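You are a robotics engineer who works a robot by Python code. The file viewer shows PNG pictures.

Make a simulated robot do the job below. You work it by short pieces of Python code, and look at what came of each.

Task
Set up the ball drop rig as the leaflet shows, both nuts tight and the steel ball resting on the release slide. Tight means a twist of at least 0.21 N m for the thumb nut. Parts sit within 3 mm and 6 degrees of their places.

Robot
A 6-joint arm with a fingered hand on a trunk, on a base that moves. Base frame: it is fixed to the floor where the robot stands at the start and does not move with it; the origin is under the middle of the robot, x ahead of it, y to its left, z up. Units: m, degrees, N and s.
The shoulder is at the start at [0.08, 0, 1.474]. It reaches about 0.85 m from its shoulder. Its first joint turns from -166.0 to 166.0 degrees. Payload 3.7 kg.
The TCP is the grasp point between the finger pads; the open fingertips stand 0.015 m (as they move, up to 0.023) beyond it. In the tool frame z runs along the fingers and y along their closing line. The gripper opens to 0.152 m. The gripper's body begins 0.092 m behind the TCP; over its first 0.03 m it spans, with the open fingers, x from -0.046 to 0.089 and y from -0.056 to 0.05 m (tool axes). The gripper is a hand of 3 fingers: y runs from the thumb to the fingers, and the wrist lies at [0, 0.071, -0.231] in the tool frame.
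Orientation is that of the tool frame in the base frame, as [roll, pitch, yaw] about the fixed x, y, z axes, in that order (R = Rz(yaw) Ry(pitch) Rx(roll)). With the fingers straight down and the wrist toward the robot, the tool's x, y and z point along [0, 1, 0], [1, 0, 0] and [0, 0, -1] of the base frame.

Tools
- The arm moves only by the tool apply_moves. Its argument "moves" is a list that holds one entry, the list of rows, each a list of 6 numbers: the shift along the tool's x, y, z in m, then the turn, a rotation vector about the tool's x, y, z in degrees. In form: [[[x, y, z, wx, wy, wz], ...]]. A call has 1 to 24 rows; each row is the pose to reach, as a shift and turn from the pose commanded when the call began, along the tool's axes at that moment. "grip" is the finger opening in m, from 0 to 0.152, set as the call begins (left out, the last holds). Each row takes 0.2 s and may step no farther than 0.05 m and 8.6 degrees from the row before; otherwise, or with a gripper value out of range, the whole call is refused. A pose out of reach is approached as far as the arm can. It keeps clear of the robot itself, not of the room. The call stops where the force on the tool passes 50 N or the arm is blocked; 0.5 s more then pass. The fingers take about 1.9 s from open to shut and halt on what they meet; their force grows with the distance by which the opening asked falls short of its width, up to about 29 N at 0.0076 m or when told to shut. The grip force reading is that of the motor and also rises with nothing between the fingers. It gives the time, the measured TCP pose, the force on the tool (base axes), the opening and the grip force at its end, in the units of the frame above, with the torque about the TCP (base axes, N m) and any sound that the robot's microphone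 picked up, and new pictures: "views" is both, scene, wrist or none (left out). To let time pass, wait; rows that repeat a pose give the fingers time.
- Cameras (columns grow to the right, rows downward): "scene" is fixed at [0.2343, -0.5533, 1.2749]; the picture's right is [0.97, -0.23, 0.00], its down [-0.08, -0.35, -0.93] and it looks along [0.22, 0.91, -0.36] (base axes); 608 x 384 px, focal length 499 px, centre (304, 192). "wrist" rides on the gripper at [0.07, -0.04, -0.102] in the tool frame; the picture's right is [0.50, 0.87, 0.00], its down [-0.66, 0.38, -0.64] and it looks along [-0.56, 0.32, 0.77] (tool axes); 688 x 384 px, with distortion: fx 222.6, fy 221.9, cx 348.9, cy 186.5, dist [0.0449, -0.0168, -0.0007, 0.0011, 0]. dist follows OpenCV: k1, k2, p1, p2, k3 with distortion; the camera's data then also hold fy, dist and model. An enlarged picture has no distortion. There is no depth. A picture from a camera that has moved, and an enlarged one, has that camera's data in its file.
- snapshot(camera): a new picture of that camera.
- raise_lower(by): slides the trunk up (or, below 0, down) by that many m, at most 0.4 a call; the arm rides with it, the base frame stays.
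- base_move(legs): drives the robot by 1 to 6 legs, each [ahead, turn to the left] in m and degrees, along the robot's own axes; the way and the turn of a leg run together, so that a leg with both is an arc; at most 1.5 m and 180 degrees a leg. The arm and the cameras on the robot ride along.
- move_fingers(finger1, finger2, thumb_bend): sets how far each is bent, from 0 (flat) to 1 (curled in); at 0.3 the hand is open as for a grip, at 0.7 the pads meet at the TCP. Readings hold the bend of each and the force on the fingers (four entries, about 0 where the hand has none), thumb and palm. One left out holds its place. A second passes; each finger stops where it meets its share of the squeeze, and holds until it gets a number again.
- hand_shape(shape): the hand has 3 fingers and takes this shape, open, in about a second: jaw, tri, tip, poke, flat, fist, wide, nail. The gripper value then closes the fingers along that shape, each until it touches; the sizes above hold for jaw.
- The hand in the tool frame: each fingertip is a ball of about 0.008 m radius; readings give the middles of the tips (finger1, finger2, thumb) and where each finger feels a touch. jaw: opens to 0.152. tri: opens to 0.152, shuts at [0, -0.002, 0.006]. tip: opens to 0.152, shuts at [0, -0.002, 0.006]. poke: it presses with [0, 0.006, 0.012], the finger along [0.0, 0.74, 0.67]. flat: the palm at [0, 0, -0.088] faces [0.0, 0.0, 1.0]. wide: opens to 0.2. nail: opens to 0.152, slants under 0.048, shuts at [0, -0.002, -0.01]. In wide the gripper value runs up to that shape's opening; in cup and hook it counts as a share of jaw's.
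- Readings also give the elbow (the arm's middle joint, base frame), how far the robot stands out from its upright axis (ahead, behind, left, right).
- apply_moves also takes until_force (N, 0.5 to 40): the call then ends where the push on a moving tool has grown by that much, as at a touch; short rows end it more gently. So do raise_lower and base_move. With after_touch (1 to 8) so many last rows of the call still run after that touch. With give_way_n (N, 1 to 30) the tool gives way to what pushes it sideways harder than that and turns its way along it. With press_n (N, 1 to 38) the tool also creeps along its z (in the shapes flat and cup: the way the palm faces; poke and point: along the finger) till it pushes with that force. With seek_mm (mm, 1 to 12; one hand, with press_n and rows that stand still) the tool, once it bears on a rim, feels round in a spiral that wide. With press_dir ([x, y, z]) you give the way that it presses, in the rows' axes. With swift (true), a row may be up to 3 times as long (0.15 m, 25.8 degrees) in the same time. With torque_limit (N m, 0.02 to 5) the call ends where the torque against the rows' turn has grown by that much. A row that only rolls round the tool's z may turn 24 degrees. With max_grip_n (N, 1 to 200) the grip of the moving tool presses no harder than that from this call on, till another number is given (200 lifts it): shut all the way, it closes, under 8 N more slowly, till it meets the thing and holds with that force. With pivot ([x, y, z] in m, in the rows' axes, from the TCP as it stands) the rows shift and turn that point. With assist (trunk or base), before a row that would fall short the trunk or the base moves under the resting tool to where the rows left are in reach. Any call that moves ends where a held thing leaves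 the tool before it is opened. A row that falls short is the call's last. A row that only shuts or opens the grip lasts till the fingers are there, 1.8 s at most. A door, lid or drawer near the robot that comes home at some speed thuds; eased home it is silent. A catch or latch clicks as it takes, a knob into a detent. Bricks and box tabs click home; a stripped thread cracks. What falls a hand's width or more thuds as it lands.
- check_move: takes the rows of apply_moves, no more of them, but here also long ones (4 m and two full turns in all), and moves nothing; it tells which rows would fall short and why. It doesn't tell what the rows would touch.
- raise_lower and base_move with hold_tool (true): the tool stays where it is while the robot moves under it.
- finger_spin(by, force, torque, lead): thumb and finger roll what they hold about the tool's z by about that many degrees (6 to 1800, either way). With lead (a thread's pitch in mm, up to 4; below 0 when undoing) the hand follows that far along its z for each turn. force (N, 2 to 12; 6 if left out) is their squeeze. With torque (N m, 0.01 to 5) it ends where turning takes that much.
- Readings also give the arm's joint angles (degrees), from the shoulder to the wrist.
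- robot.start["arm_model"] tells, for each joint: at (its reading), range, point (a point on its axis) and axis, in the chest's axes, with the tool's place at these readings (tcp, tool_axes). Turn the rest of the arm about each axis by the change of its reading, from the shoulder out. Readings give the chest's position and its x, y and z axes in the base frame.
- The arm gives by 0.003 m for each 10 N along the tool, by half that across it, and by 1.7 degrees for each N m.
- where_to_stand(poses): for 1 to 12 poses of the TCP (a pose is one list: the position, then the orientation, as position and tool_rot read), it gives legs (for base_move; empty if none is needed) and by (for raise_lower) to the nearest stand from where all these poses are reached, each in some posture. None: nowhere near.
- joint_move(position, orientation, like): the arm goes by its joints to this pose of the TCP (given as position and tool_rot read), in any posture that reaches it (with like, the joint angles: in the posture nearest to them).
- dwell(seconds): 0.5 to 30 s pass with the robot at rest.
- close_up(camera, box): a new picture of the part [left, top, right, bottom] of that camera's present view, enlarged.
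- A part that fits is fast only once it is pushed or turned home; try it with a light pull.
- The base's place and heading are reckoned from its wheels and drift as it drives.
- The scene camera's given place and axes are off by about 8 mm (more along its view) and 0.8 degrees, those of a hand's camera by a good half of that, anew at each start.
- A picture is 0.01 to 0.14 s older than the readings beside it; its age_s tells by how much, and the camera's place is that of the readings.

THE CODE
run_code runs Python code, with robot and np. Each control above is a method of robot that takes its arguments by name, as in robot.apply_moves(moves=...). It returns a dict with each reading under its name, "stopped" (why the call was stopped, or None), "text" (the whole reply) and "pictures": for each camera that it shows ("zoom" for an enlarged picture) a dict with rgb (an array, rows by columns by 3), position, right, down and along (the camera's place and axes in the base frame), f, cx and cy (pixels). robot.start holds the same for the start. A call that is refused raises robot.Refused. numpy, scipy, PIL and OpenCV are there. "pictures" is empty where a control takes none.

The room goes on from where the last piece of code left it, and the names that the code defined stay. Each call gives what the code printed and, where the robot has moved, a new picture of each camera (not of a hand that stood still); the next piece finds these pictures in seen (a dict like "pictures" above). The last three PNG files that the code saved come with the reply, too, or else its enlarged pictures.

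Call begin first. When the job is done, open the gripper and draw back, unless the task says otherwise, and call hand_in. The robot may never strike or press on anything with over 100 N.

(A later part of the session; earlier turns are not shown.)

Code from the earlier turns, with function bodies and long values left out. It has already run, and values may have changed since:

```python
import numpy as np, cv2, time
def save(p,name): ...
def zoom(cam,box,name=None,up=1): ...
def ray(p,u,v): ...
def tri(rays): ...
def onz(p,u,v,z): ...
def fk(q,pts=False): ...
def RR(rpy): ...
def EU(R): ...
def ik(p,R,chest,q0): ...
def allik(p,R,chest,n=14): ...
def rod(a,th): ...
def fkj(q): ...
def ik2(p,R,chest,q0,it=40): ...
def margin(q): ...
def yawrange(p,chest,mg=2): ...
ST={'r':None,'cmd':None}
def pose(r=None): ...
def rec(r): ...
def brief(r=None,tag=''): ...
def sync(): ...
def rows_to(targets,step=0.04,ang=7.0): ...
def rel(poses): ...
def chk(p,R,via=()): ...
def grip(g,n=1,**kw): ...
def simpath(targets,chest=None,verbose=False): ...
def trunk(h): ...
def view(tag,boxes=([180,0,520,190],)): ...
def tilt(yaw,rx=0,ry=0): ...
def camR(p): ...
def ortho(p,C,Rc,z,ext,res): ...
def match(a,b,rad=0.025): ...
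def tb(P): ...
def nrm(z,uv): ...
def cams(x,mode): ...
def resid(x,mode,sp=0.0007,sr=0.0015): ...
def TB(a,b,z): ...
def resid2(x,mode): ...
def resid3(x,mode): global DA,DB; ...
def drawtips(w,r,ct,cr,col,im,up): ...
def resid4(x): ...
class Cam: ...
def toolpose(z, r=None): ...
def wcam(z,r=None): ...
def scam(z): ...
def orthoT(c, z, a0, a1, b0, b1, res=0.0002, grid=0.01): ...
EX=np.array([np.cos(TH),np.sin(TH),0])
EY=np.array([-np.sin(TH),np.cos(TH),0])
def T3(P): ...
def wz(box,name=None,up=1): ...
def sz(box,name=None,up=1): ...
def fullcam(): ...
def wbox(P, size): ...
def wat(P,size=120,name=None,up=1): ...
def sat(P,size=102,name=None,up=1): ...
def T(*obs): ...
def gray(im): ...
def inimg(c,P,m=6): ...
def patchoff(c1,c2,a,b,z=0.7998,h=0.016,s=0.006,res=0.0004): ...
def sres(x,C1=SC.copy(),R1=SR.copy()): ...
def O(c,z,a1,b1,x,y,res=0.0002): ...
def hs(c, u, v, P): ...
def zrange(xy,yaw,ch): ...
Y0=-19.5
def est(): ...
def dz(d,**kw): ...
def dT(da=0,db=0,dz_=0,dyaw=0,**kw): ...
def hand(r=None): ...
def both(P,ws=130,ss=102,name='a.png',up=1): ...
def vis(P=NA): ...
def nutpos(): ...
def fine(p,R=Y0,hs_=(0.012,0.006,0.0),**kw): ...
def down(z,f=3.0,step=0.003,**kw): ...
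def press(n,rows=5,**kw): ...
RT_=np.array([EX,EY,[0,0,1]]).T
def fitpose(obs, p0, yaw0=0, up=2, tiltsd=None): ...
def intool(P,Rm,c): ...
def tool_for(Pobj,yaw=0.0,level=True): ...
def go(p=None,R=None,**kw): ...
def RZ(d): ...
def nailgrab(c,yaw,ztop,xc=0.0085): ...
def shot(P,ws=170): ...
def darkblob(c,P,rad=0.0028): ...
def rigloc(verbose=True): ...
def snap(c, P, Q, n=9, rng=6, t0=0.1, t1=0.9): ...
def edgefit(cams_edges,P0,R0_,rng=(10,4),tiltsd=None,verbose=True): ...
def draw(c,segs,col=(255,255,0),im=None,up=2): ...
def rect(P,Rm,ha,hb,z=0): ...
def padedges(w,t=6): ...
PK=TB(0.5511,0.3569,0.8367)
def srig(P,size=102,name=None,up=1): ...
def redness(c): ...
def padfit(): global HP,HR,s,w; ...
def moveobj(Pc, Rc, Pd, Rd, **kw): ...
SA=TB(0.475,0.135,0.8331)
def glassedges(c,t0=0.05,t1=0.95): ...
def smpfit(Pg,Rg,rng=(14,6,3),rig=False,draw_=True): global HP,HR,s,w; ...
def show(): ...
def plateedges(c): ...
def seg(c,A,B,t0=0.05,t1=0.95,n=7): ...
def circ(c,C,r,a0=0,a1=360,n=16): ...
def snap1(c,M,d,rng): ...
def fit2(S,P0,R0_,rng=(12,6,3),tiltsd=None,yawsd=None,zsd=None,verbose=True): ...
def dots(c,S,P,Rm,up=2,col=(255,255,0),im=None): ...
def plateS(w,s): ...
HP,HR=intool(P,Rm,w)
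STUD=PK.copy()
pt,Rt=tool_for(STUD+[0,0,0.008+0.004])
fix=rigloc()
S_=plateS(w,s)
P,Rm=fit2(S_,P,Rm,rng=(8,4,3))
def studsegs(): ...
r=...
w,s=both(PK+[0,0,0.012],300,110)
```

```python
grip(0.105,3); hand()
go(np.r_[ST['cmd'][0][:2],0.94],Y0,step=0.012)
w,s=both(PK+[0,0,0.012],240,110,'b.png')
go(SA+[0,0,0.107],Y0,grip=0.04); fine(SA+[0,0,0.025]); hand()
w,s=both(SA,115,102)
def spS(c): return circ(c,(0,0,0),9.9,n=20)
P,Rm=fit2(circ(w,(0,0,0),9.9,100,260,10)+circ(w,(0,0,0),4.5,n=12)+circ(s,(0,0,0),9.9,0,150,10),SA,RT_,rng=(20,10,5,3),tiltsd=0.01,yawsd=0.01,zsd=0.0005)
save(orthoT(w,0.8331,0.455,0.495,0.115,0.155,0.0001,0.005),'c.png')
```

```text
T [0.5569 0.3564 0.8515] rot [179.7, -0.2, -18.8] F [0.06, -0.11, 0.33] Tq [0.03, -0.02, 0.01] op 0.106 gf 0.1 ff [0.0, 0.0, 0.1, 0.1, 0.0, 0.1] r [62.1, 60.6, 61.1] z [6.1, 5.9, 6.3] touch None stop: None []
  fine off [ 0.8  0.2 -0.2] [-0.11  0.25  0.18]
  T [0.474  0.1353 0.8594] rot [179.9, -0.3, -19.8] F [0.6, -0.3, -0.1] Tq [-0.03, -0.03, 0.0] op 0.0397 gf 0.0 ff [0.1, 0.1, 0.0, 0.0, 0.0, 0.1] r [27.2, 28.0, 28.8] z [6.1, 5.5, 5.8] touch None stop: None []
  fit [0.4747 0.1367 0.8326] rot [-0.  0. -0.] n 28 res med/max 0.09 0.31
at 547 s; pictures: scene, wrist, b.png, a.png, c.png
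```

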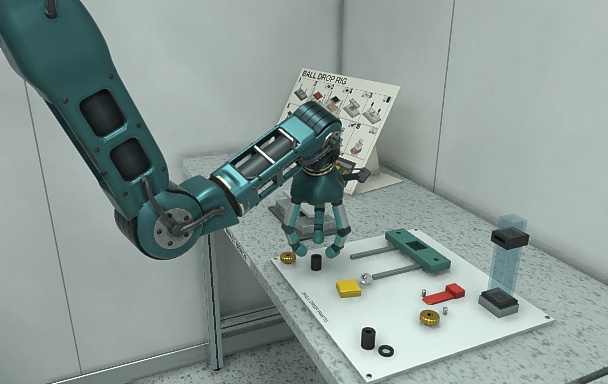

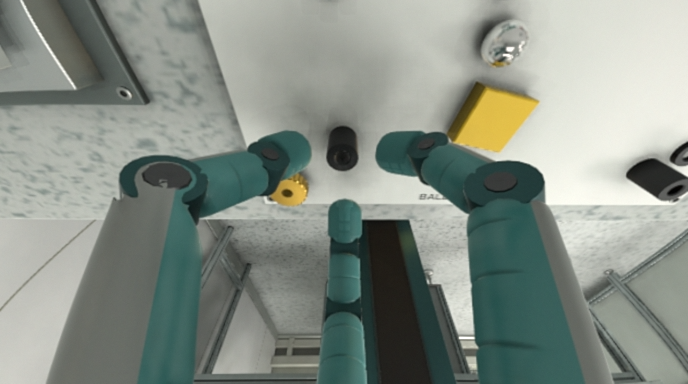

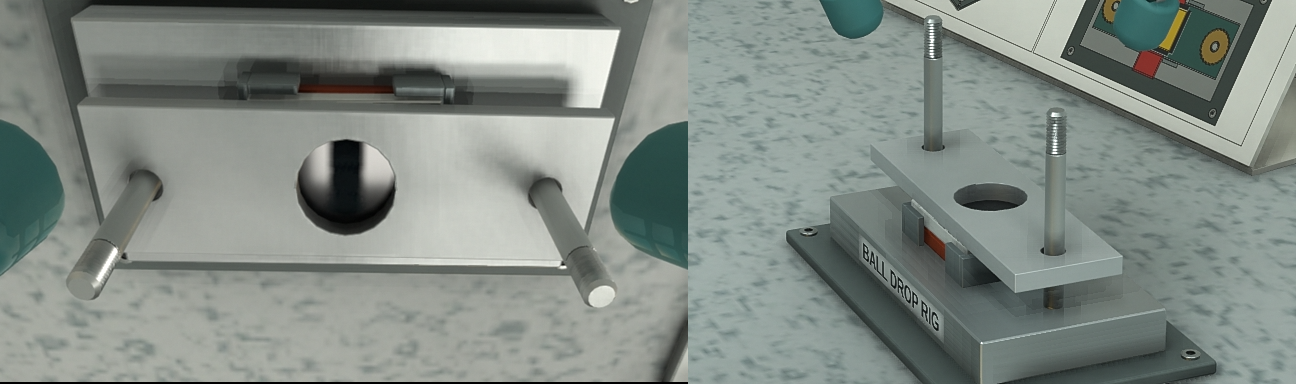

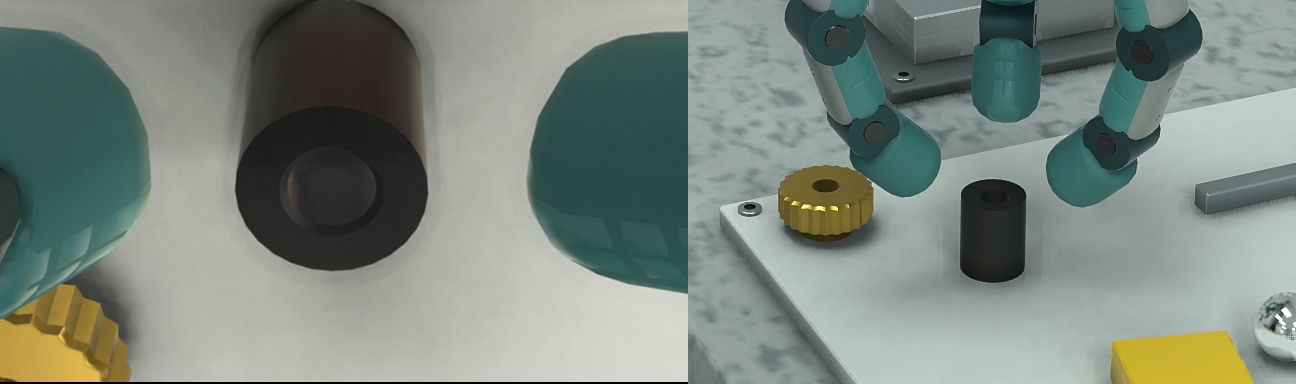

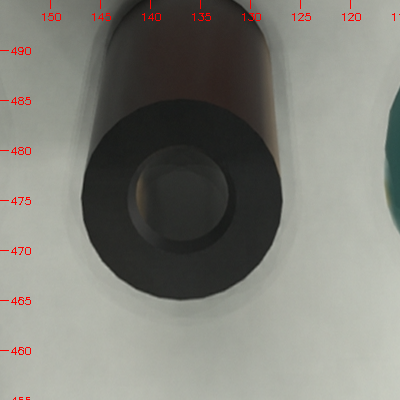

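```python
def pickround(Pxy,ztcp,f=8,pre=0.04):
    go(np.r_[Pxy[:2],ST['cmd'][0][2]],step=0.005)
    r=down(ztcp,f=2,step=0.004); hand(); assert not r['stopped']
    r=grip(0.0,3,max_grip_n=6); r=rec(robot.dwell(seconds=1)); r=grip(0.0,4,max_grip_n=f); hand()
pickround(TB(0.475,0.1368,0),0.831)
dz(0.02,step=0.005); hand()
SL=STUD+EY*0.06; SRt=STUD-EY*0.06
go(np.r_[ST['cmd'][0][:2],0.945],step=0.012)
go(TB(0.52,0.3,0.945),step=0.015); trunk(1.305)
print(simpath([(SL+[0,0,0.04],Y0),(np.r_[SL[:2],0.868],Y0)]))
go(np.r_[SL[:2],0.945],Y0,step=0.015)
fine(SL+[0,0,0.0233+0.004],hs_=(0.009,0.005,0.001),step=0.004); hand()
w=wat(SL+[0,0,0.012],115,'a.png',2); s=srig(SL+[0,0,0.008],102,'b.png',2)
```

```text
T [0.4737 0.1349 0.8317] rot [179.8, -0.2, -19.7] F [-0.5, 0.7, -0.4] Tq [-0.01, 0.0, -0.01] op 0.0397 gf 0.1 ff [0.0, 0.0, 0.1, 0.0, 0.0, 0.0] r [27.2, 28.0, 28.8] z [6.1, 5.5, 5.8] touch None stop: None []
  T [0.4738 0.1349 0.832 ] rot [179.9, -0.3, -19.8] F [0.2, -0.27, 0.05] Tq [-0.01, 0.0, 0.02] op 0.0168 gf 5.5 ff [4.8, 5.6, 0.1, 0.1, 5.2, 0.0] r [14.5, 15.3, 16.7] z [6.2, 6.7, 6.2] touch [[0.0077, 0.0039, 0.0055], [-0.0095, 0.0037, 0.0064], [-0.0012, -0.0116, 0.0058]] stop: None []
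  T [0.4735 0.1369 0.8523] rot [179.9, -0.3, -19.8] F [0.0, -0.1, 0.2] Tq [-0.01, 0.0, 0.01] op 0.0167 gf 6.0 ff [4.5, 5.6, 0.1, 0.0, 5.2, 0.1] r [14.5, 15.3, 16.7] z [6.2, 6.7, 6.2] touch [[0.0077, 0.004, 0.0062], [-0.0093, 0.0033, 0.0056], [-0.0011, -0.0108, 0.0062]] stop: None []
trunk [-0.0001, -0.0005, 1.3065] None moved [-0.0011 -0.0012  0.0009]
(-99, (array([0.466, 0.51 , 0.868]), array([-51.,  66.,   0.,  10.,  20., -39., 149.])), array([-51.,  66.,   0.,  10.,  20., -39., 149.]))
  fine off [ 0.   0.4 -1.1] [-0.11 -0.09 -0.22]
  T [0.5511 0.4168 0.9348] rot [179.9, 0.3, -19.1] F [0.5, -0.2, -0.5] Tq [0.02, 0.02, -0.01] op 0.0178 gf 8.5 ff [5.2, 7.8, 0.0, 0.0, 7.7, 0.0] r [14.5, 15.5, 17.5] z [6.2, 5.6, 4.5] touch [[0.0075, 0.0043, 0.0063], [-0.0092, 0.0035, 0.0053], [-0.001, -0.0109, 0.0055]] stop: None []
at 567 s; pictures: scene, wrist, a.png, b.png
```

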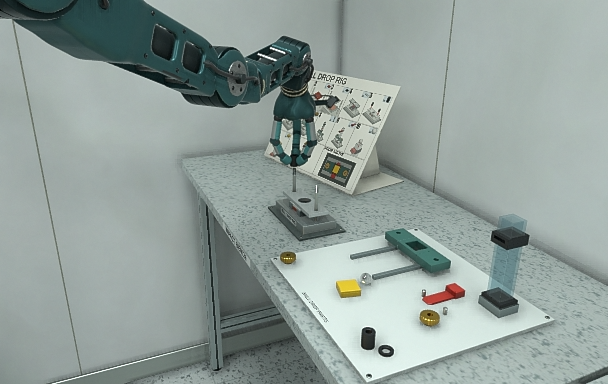

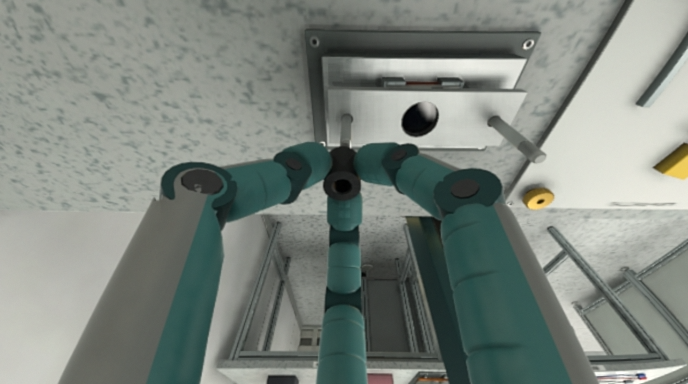

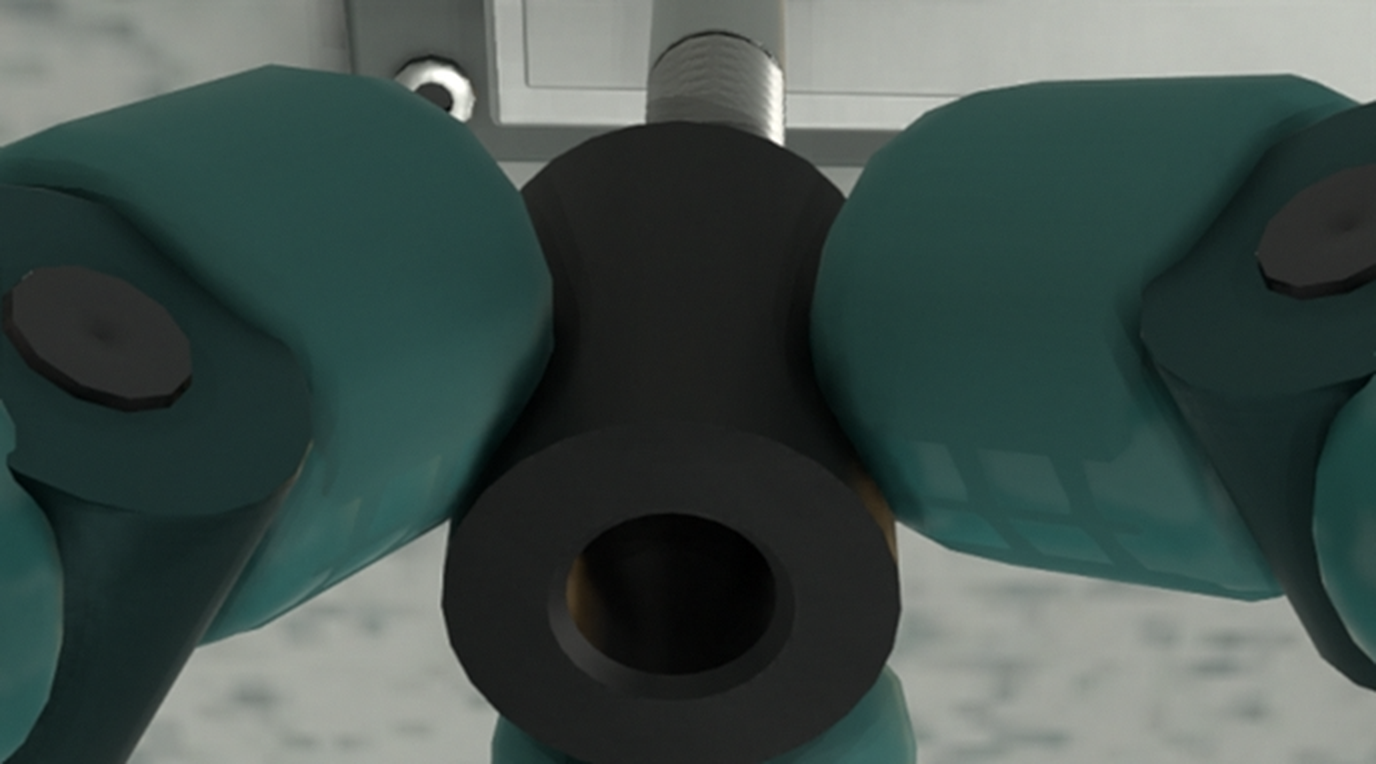

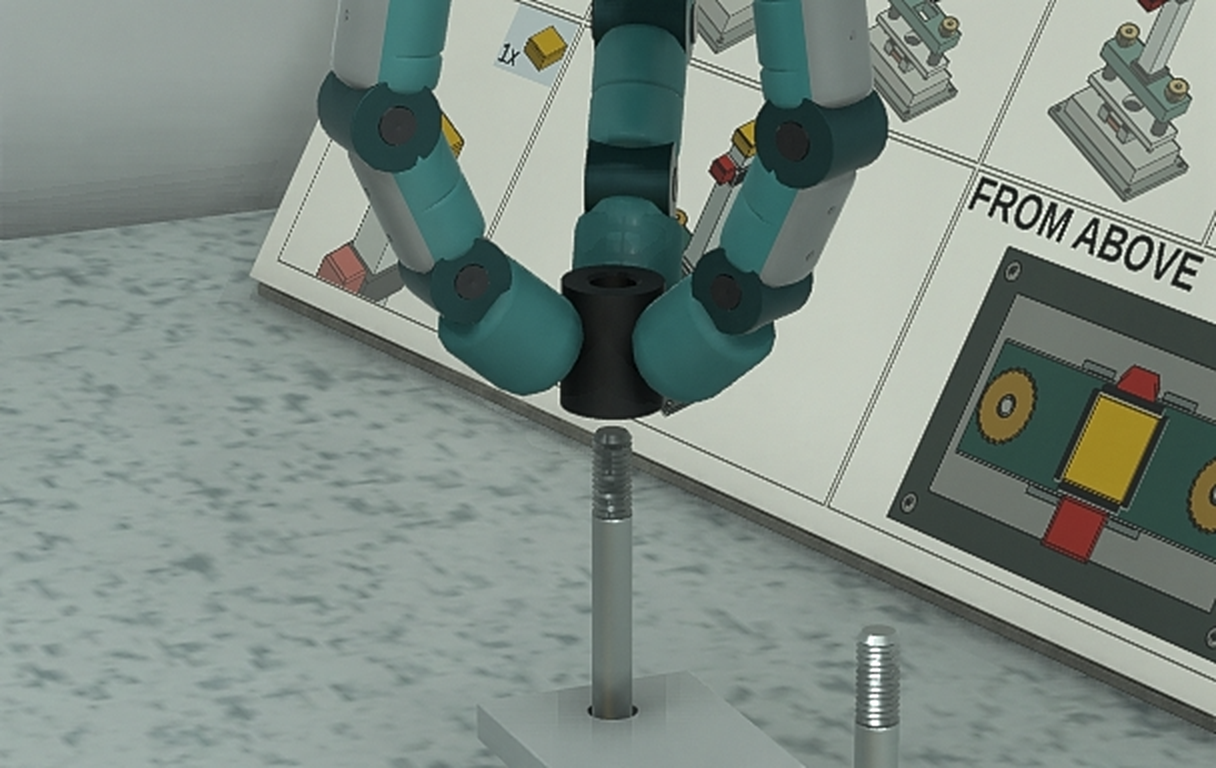

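```python
c=ST['cmd']; trunk(1.24); ST['cmd']=c
print(simpath([(np.r_[SL[:2],0.868],Y0)]))
def axis_u(c,rows,dark=True):
    pass
def spfit(Pst):
    global w,s
    fix=rigloc(); w=fix(wat(Pst+[0,0,0.018],125)); s=srig(Pst+[0,0,0.008],102)
    S_=circ(w,(0,0,0),9.95,75,110,4)+circ(w,(0,0,0),9.95,250,285,4)+circ(w,(0,0,0),9.95,130,230,9)+circ(w,(0,0,1*-0.9),4.6,-60,60,7)+circ(w,(0,0,-25),9.95,-45,45,9)+circ(s,(0,0,-25),9.95,175,315,9)+circ(s,(0,0,0),9.95,10,120,7)
    P,Rm=fit2(S_,w.tp+w.tR@HP,w.tR@HR,rng=(24,12,6,3),yawsd=0.01,tiltsd=2)
    B=P+Rm@[0,0,-0.025]; print('  bottom - stud top',(T3(B-Pst)*1000).round(2),'HP',intool(P,Rm,w)[0])
    a_=dots(w,S_,P,Rm,up=1);b_=dots(s,S_,P,Rm,up=1)
    sg=[(Pst+EY*j*0.004,Pst+EY*j*0.004-[0,0,0.05]) for j in(-1,1)]; a_=draw(w,sg,(0,255,255),a_,1)
    n=np.cross(Pst-s.C,[0,0,1]);n/=np.linalg.norm(n); b_=draw(s,[(Pst+n*j*0.004,Pst+n*j*0.004-[0,0,0.05]) for j in(-1,1)],(0,255,255),b_,1)
    im=np.zeros((384,1296,3),np.uint8); im[:a_.shape[0],:a_.shape[1]]=a_; im[:b_.shape[0],688:688+b_.shape[1]]=b_; save(im,'a.png')
    return P,Rm,B
HP=np.array([-0.0008,-0.001,-0.001]); HR=RR([180,0,Y0]).T@RT_
P,Rm,B=spfit(SL)
```

```text
trunk [-0.0012, -0.0006, 1.242] None moved [0.     0.0003 0.0013]
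(np.float64(12.4), (array([0.466, 0.51 , 0.912]), array([-51.,  60.,   0.,  46.,  13., -69., 160.])), array([-51.,  59.,   0.,  39.,  14., -61., 157.]))
  rigloc mm [ 0.02  0.56 -0.13] yaw -0.02
  fit [0.5514 0.4187 0.9356] rot [ 0.26 -0.74  0.31] n 47 res med/max 0.11 0.25
  bottom - stud top [0.58 1.94 4.13] HP [-0.0008 -0.001  -0.0017]
at 569 s; pictures: scene, wrist, a.png
```

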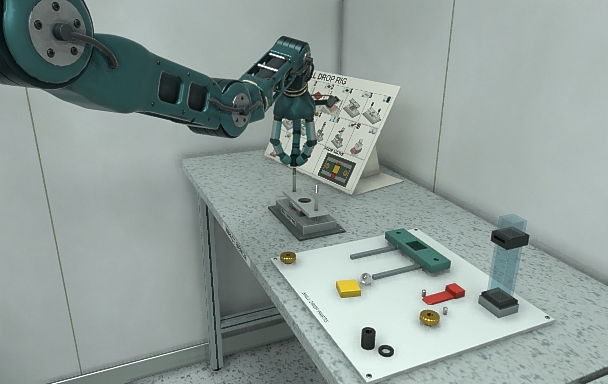

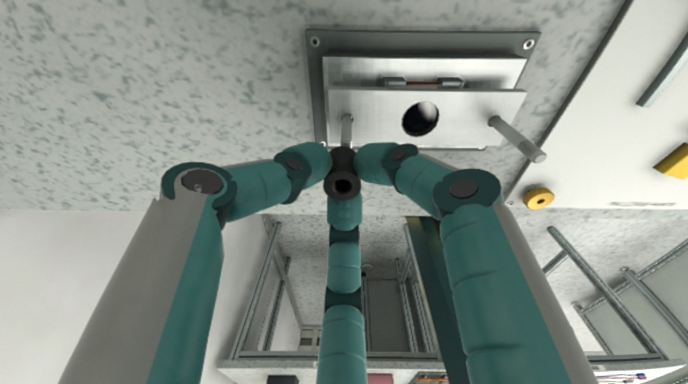

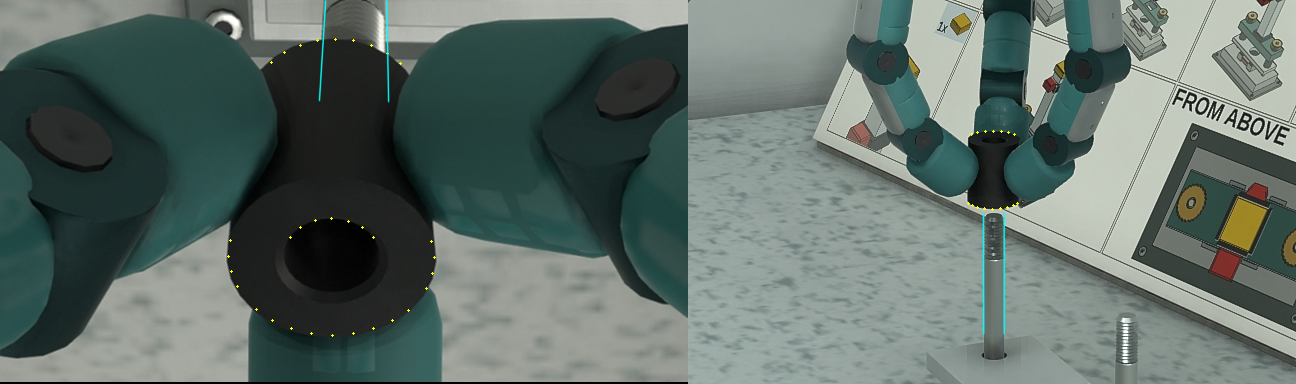

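```python
def seat_spacer(Pst,B):
    d=Pst-B; go(ST['cmd'][0]+[d[0],d[1],0],hold=1)
    r=down(ST['cmd'][0][2]-0.014,f=2.5,step=0.001); hand()
    if r['stopped']: return False
    r=down(0.880,f=3,step=0.003); hand()
    if r['stopped']: return False
    r=down(0.865,f=2.5,step=0.001); hand()
    return True
ok=seat_spacer(SL,B); print(ok)
w,s=both(SL-[0,0,0.04],150,102)
```

```text
T [0.5512 0.4154 0.9178] rot [179.9, 0.3, -19.1] F [0.1, -0.3, 0.7] Tq [-0.01, 0.0, 0.0] op 0.017 gf 8.5 ff [5.3, 7.6, 0.0, 0.1, 7.7, 0.1] r [14.5, 15.5, 17.5] z [6.2, 5.6, 4.5] touch [[0.008, 0.0042, 0.0062], [-0.0088, 0.0045, 0.0058], [-0.0008, -0.0109, 0.0058]] stop: None []
  T [0.5494 0.4146 0.8792] rot [179.9, 0.4, -19.2] F [-0.4, -0.6, -0.7] Tq [-0.03, 0.01, 0.03] op 0.0179 gf 7.8 ff [5.4, 7.5, 0.1, 0.1, 7.6, 0.0] r [14.5, 15.5, 17.5] z [6.2, 5.6, 4.5] touch [[0.0085, 0.004, 0.0059], [-0.0081, 0.0036, 0.0058], [-0.0008, -0.0109, 0.0051]] stop: None []
  [go] stopped in row 15: the force on the tool changed by as much as was asked; the commanded pose now lies on the row's line, as far along as the tool got []
  T [0.5502 0.4155 0.8684] rot [179.8, 0.3, -19.2] F [-0.5, 0.6, 1.1] Tq [0.0, 0.02, -0.02] op 0.017 gf 8.5 ff [5.1, 7.7, 0.1, 0.0, 7.5, 0.0] r [14.5, 15.5, 16.7] z [6.2, 5.6, 6.0] touch [[0.0085, 0.0042, 0.0061], [-0.0091, 0.0043, 0.0061], [-0.0014, -0.0122, 0.0062]] stop: stopped in row 15: the force on the tool changed by as much as was asked; the commanded pose now lies on the row's line, as far along as the tool got []
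True
at 580 s; pictures: scene, wrist, a.png
```

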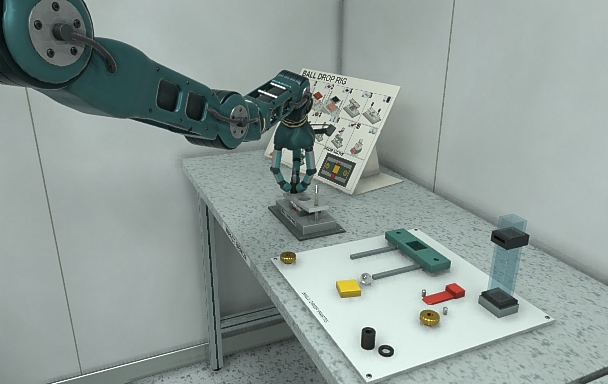

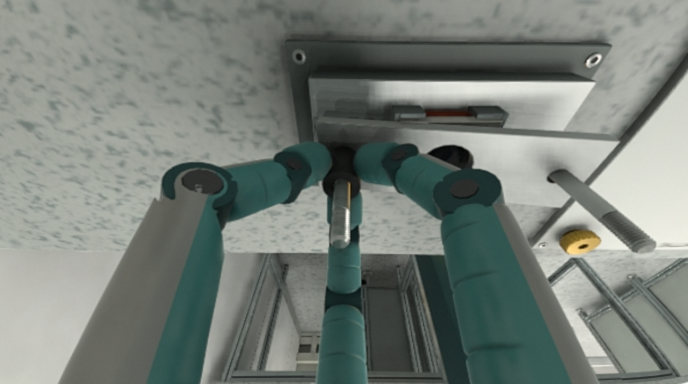

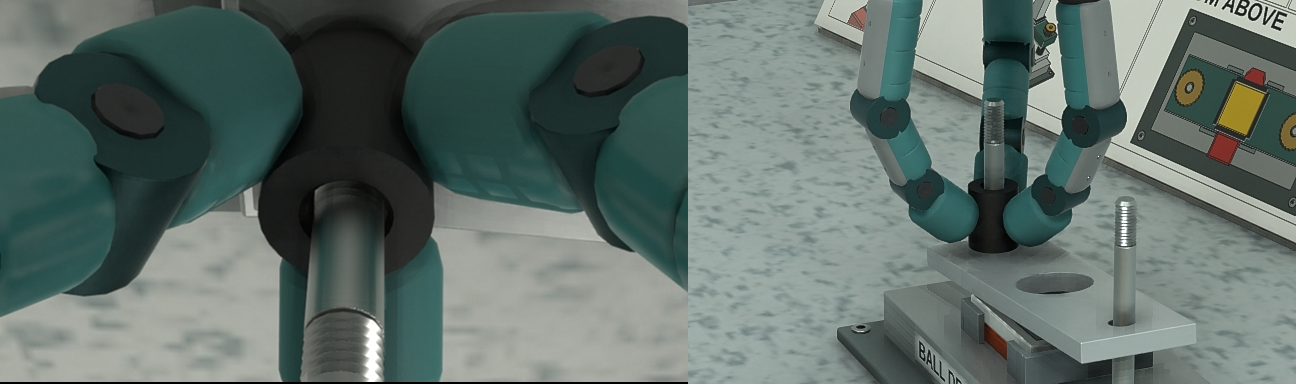

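```python
dz(0.0042,step=0.0007,hold=3); hand()
both(STUD-[0,0,0.05],260,110,'b.png')
grip(0.04,3); hand()
go(np.r_[ST['cmd'][0][:2],0.945],Y0,step=0.012)
w,s=both(STUD-[0,0,0.05],260,110)
```

```text
T [0.549  0.4156 0.8713] rot [179.7, 0.3, -19.2] F [-0.04, 0.14, -0.13] Tq [0.01, -0.03, -0.04] op 0.017 gf 8.1 ff [5.1, 7.7, 0.1, 0.1, 7.6, 0.1] r [14.5, 15.5, 16.7] z [6.2, 5.6, 6.0] touch [[0.0085, 0.0037, 0.0057], [-0.0087, 0.0039, 0.0065], [-0.0018, -0.011, 0.0058]] stop: None []
  T [0.549  0.4156 0.8713] rot [179.8, 0.3, -19.2] F [-0.16, -0.01, 0.18] Tq [0.06, -0.01, -0.03] op 0.0401 gf 0.0 ff [0.1, 0.1, 0.0, 0.0, 0.0, 0.1] r [27.7, 27.2, 28.8] z [6.1, 5.5, 6.3] touch None stop: None []
at 586 s; pictures: scene, wrist, b.png, a.png
```

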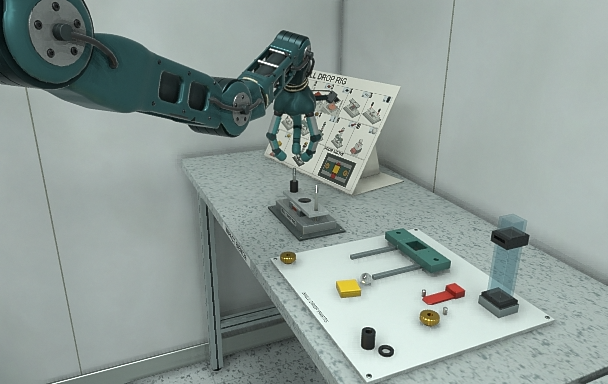

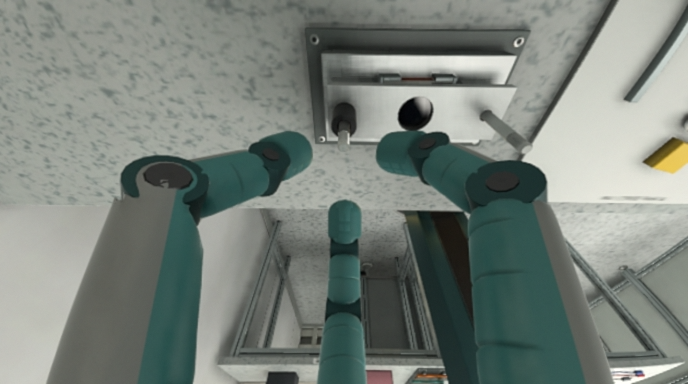

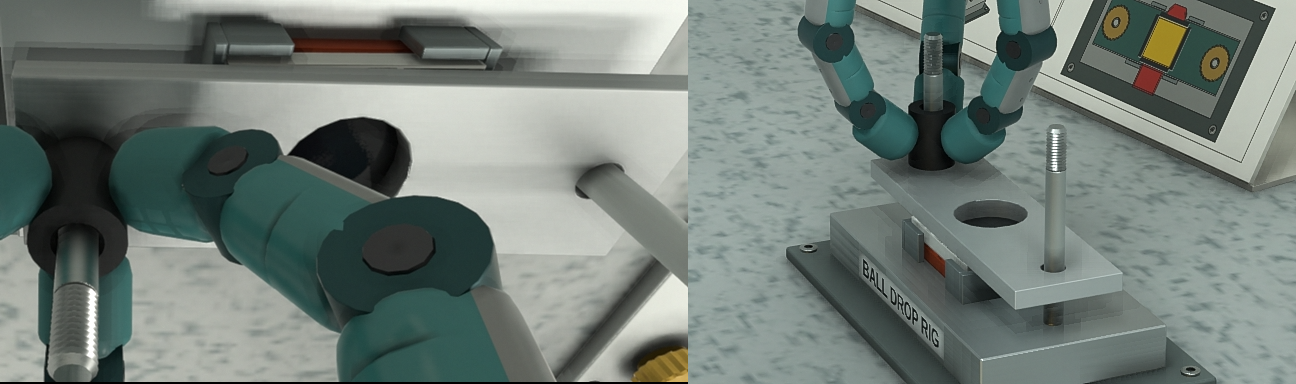

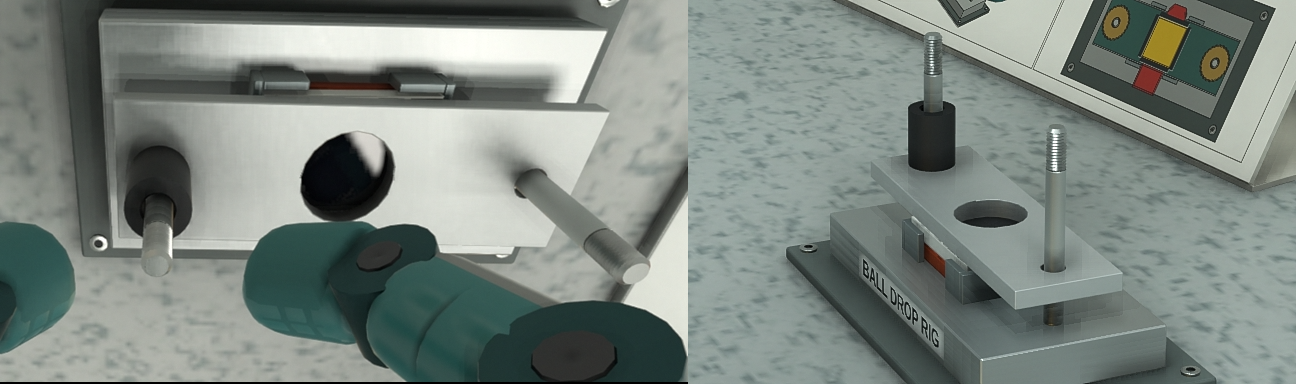

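```python
SB=TB(0.4488,-0.0902,0.8331)
go(TB(0.54,0.33,0.945)); trunk(1.33); go(TB(0.50,0.15,0.93)); trunk(1.42)
print(simpath([(SB+[0,0,0.08],Y0),(SB,Y0)]))
go(SB+[0,0,0.08],Y0); fine(SB+[0,0,0.025]); hand()
w,s=both(SB,115,102)
P,Rm=fit2(circ(w,(0,0,0),9.9,100,260,10)+circ(w,(0,0,0),4.5,n=12),SB,RT_,rng=(20,10,5,3),tiltsd=0.01,yawsd=0.01,zsd=0.0001)
save(orthoT(w,0.8331,0.43,0.47,-0.11,-0.07,0.0001,0.005),'c.png')
```

```text
trunk [0.0011, 0.0005, 1.3309] None moved [0.0005 0.0003 0.0009]
trunk [0.0002, 0.0004, 1.4168] None moved [-0.0001  0.0024  0.0003]
(np.float64(15.0), (array([ 0.458, -0.007,  0.913]), array([  12.,   12.,    0.,   98.,   40., -100.,  108.])), array([ 12.,  11.,   0.,  81.,  40., -87.,  97.]))
  fine off [ 2.4 -1.2  0.3] [-0.21 -0.09  0.1 ]
  T [ 0.4473 -0.0894  0.859 ] rot [179.9, -0.1, -19.4] F [0.0, -0.8, 0.0] Tq [-0.01, 0.01, -0.01] op 0.0402 gf 0.2 ff [0.0, 0.0, 0.0, 0.0, 0.0, 0.0] r [27.7, 27.2, 28.8] z [6.1, 5.5, 6.3] touch None stop: None []
  fit [ 0.4493 -0.0909  0.8332] rot [-0.  0.  0.] n 22 res med/max 0.19 0.29
at 597 s; pictures: scene, wrist, a.png, c.png
```

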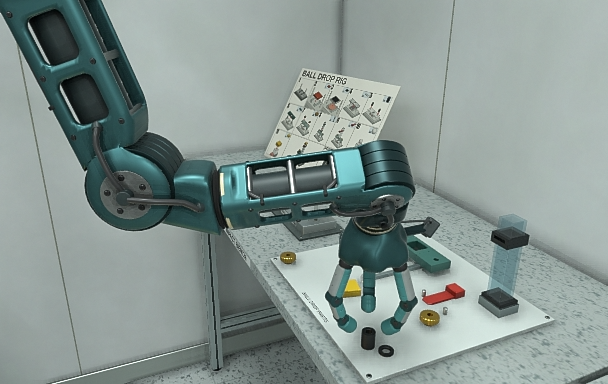

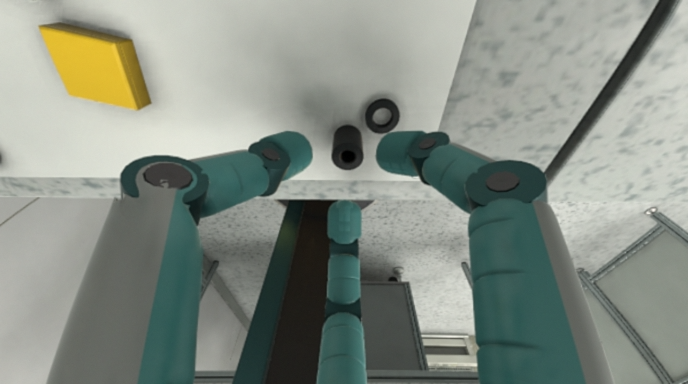

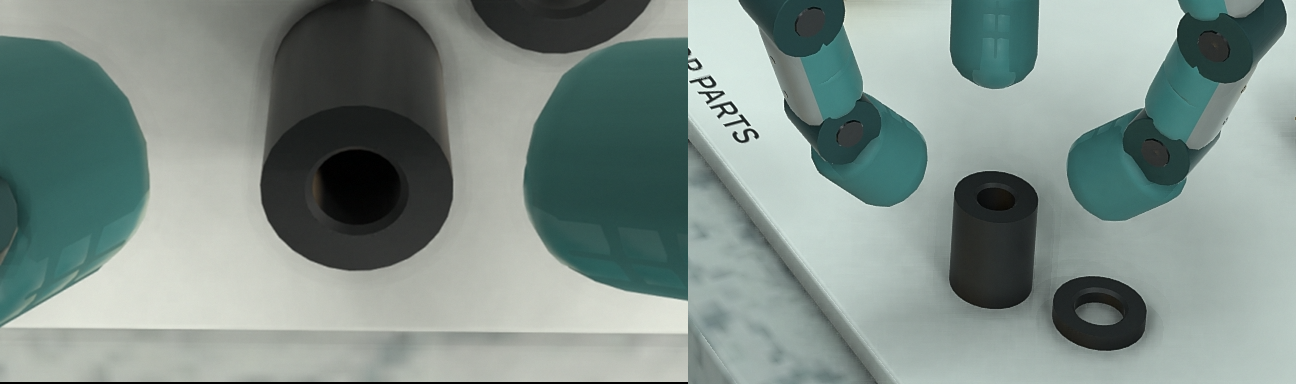

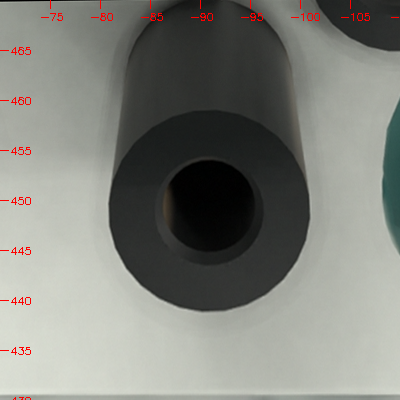

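```python
pickround(TB(0.4496,-0.0906,0),0.832)
dz(0.04,step=0.006); hand()
go(TB(0.47,0.15,0.875),step=0.015); trunk(1.34); hand()
go(TB(0.47,0.20,0.945),step=0.012)
go(np.r_[SRt[:2],0.945],Y0,step=0.012)
print(simpath([(np.r_[SRt[:2],0.868],Y0)]))
fine(SRt+[0,0,0.0243+0.004],hs_=(0.009,0.005,0.001),step=0.004); hand()
HP=np.array([0,0,-0.001]); HR=RR([180,0,Y0]).T@RT_
P,Rm,B=spfit(SRt)
```

```text
T [ 0.4487 -0.0894  0.8316] rot [179.9, -0.1, -19.4] F [0.4, 0.1, -0.8] Tq [0.03, -0.02, -0.02] op 0.0402 gf 0.0 ff [0.1, 0.0, 0.1, 0.1, 0.1, 0.1] r [27.7, 27.2, 28.8] z [6.1, 5.5, 6.3] touch None stop: None []
  T [ 0.4488 -0.0894  0.8317] rot [179.9, -0.1, -19.4] F [-0.23, -0.14, -0.21] Tq [0.02, 0.0, -0.04] op 0.0173 gf 7.6 ff [6.7, 6.3, 0.0, 0.0, 6.6, 0.1] r [16.0, 15.1, 16.8] z [6.1, 5.6, 6.3] touch [[0.0087, 0.0048, 0.0065], [-0.0088, 0.0044, 0.0058], [-0.0001, -0.0116, 0.0063]] stop: None []
  T [ 0.4482 -0.0896  0.8731] rot [179.9, -0.1, -19.4] F [0.2, 0.2, 0.7] Tq [0.02, -0.03, 0.02] op 0.0179 gf 8.1 ff [6.9, 6.5, 0.0, 0.0, 7.3, 0.0] r [16.0, 15.1, 16.6] z [6.1, 5.6, 4.6] touch [[0.0089, 0.0047, 0.0059], [-0.007, 0.0038, 0.0053], [-0.0005, -0.011, 0.005]] stop: None []
trunk [0.0002, 0.0004, 1.3443] None moved [-0.0022  0.0011  0.0001]
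  T [0.468  0.1514 0.8751] rot [-179.6, -0.1, -19.5] F [-0.9, 0.4, 0.2] Tq [0.04, 0.02, 0.01] op 0.0182 gf 8.3 ff [6.7, 6.3, 0.1, 0.0, 7.1, 0.0] r [16.0, 15.1, 16.6] z [6.1, 5.6, 4.6] touch [[0.0089, 0.0049, 0.0054], [-0.0089, 0.0038, 0.006], [0.0004, -0.0102, 0.0052]] stop: None []
(np.float64(22.0), (array([0.488, 0.392, 0.919]), array([-40.,  39.,   0.,  69.,  20., -73., 150.])), array([-40.,  38.,   0.,  59.,  21., -63., 146.]))
  fine off [ 0.3  0.3 -0.5] [-0.11  0.04  0.08]
  T [0.5503 0.2966 0.9357] rot [179.9, 0.0, -19.4] F [-0.8, 0.2, -0.8] Tq [0.02, 0.01, 0.02] op 0.0179 gf 8.1 ff [6.7, 5.6, 0.1, 0.1, 7.3, 0.1] r [16.0, 14.6, 16.3] z [6.1, 5.5, 4.9] touch [[0.0092, 0.0046, 0.0061], [-0.0083, 0.0041, 0.0057], [0.0003, -0.0106, 0.0053]] stop: None []
  rigloc mm [ 1.61 -1.37 -0.17] yaw 0.05
  fit [0.5526 0.2958 0.9358] rot [-0.39 -0.57  0.08] n 49 res med/max 0.13 0.27
  bottom - stud top [ 1.79 -1.27  4.35] HP [ 0.0002 -0.0002 -0.0005]
at 619 s; pictures: scene, wrist, a.png
```

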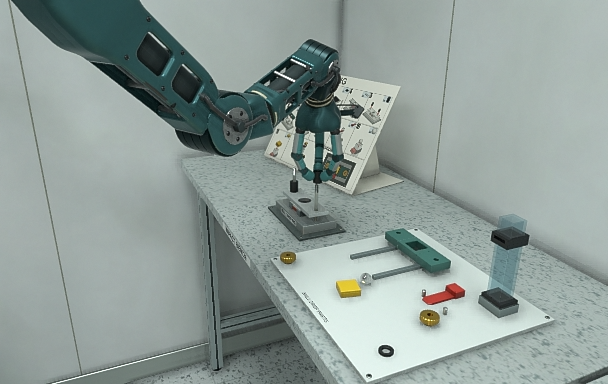

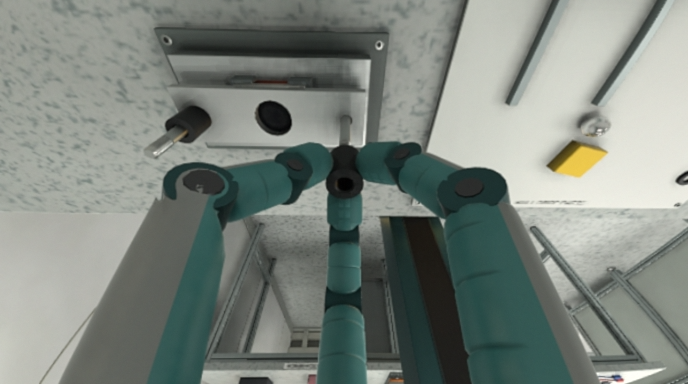

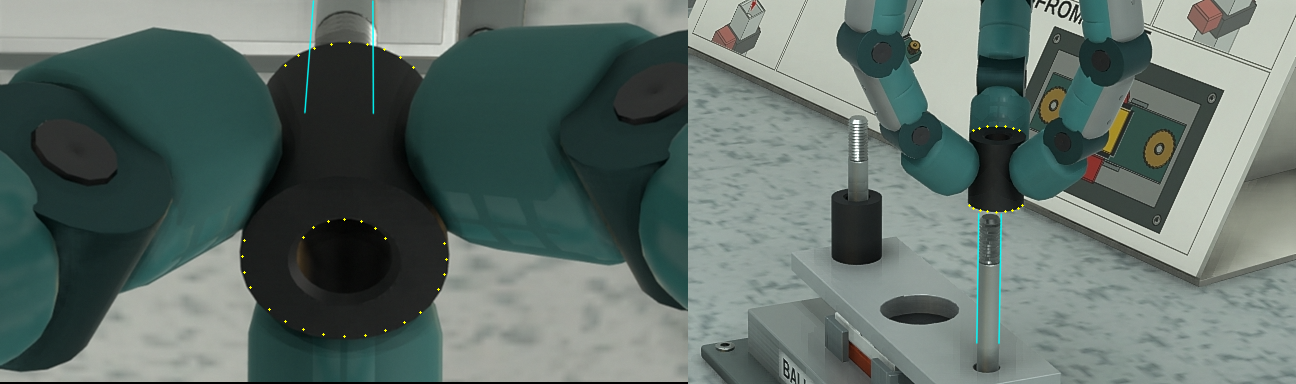

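```python
dT(-0.0018,0.0009,0,hold=1)
r=down(ST['cmd'][0][2]-0.014,f=2.5,step=0.001); hand()
if not r['stopped']:
    r=down(0.8732,f=2.5,step=0.002); hand()
    w,s=both(SRt-[0,0,0.04],150,102,'b.png')
    if ST['r']['position'][2]<0.876:
        grip(0.04,3); hand(); go(np.r_[ST['cmd'][0][:2],0.945],Y0,step=0.012)
w,s=both(STUD-[0,0,0.05],260,110)
```

```text
T [0.5492 0.2982 0.9212] rot [179.9, 0.0, -19.4] F [0.2, -0.2, -1.4] Tq [-0.01, 0.01, -0.02] op 0.0177 gf 8.0 ff [6.7, 5.5, 0.0, 0.0, 7.3, 0.0] r [16.0, 15.8, 16.3] z [6.1, 6.4, 4.9] touch [[0.0087, 0.0052, 0.0055], [-0.0083, 0.0037, 0.0063], [0.0021, -0.0114, 0.0049]] stop: None []
  T [0.5498 0.2976 0.873 ] rot [179.9, 0.0, -19.4] F [-0.6, -0.1, 0.5] Tq [-0.01, -0.02, 0.0] op 0.0177 gf 8.2 ff [6.7, 5.6, 0.0, 0.0, 7.7, 0.0] r [16.0, 15.8, 16.3] z [6.1, 6.4, 4.9] touch [[0.0089, 0.0048, 0.0063], [-0.0079, 0.0034, 0.0061], [0.0012, -0.0112, 0.0049]] stop: None []
  T [0.5497 0.2975 0.8731] rot [179.9, 0.0, -19.4] F [0.01, -0.13, 0.03] Tq [0.0, -0.03, 0.02] op 0.0383 gf 0.0 ff [0.0, 0.0, 0.0, 0.0, 0.0, 0.1] r [27.4, 27.5, 28.0] z [5.9, 6.4, 7.1] touch None stop: None []
at 632 s; pictures: scene, wrist, b.png, a.png
```

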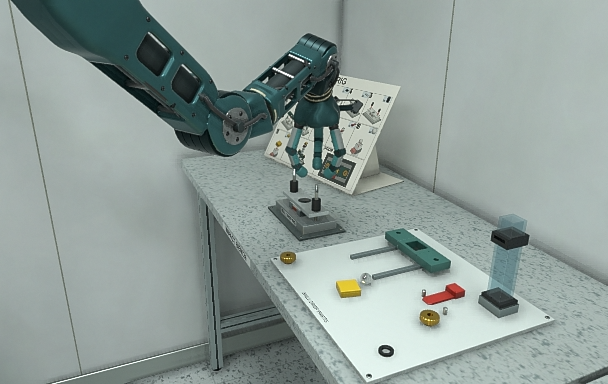

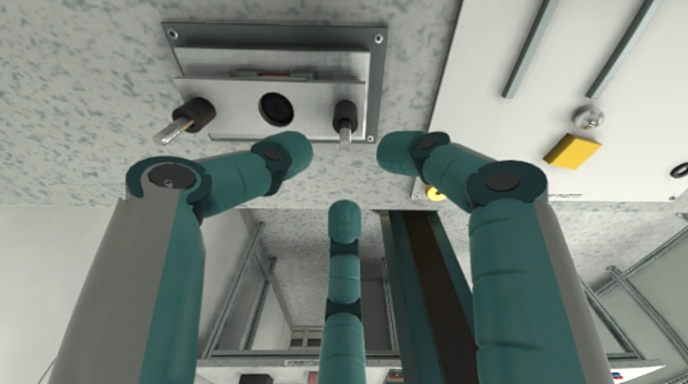

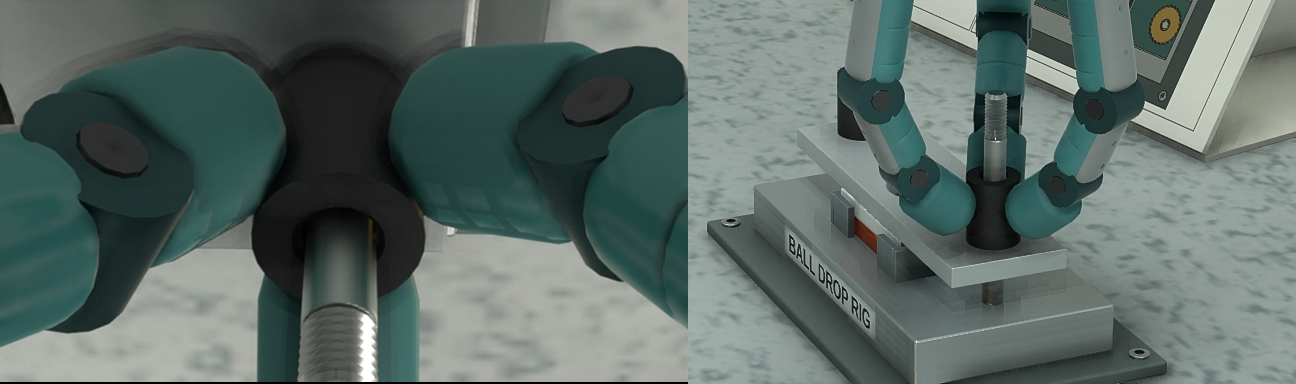

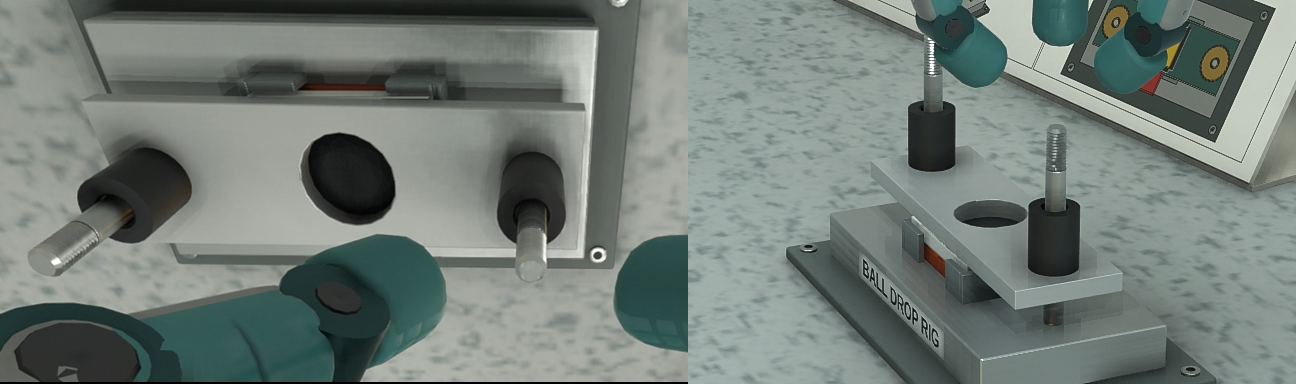

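```python
BR=TB(0.6708,0.1013,0.8317)
go(TB(0.60,0.2,0.945),grip=0.09); go(TB(0.678,0.1013,0.93)); trunk(1.26)
print(simpath([(TB(0.678,0.1013,0.83),Y0)]))
fine(TB(0.678,0.1013,0.86)); hand()
r=down(0.8333,f=2,step=0.003); hand()
w,s=both(BR,330,150)
```

```text
trunk [-0.0002, 0.0005, 1.2605] None moved [-0.0002  0.0008  0.0019]
(np.float64(28.1), (array([0.648, 0.223, 0.83 ]), array([-16.,  57.,   0.,  30.,  35., -66., 117.])), array([-16.,  57.,   0.,  30.,  35., -66., 117.]))
  fine off [-1.1 -1.  -2. ] [-0.2   0.31 -0.48]
  T [0.6788 0.1015 0.8606] rot [179.7, -0.2, -19.3] F [0.9, 1.1, 0.2] Tq [-0.02, 0.0, 0.02] op 0.0894 gf 0.1 ff [0.0, 0.0, 0.0, 0.0, 0.0, 0.0] r [53.0, 53.1, 53.2] z [5.4, 6.4, 7.1] touch None stop: None []
  T [0.6781 0.1003 0.8333] rot [179.7, -0.2, -19.3] F [0.6, 0.0, 0.3] Tq [0.0, -0.01, 0.01] op 0.0894 gf 0.0 ff [0.0, 0.0, 0.0, 0.0, 0.0, 0.0] r [53.0, 53.1, 53.2] z [5.4, 6.4, 7.1] touch None stop: None []
at 640 s; pictures: scene, wrist, a.png
```

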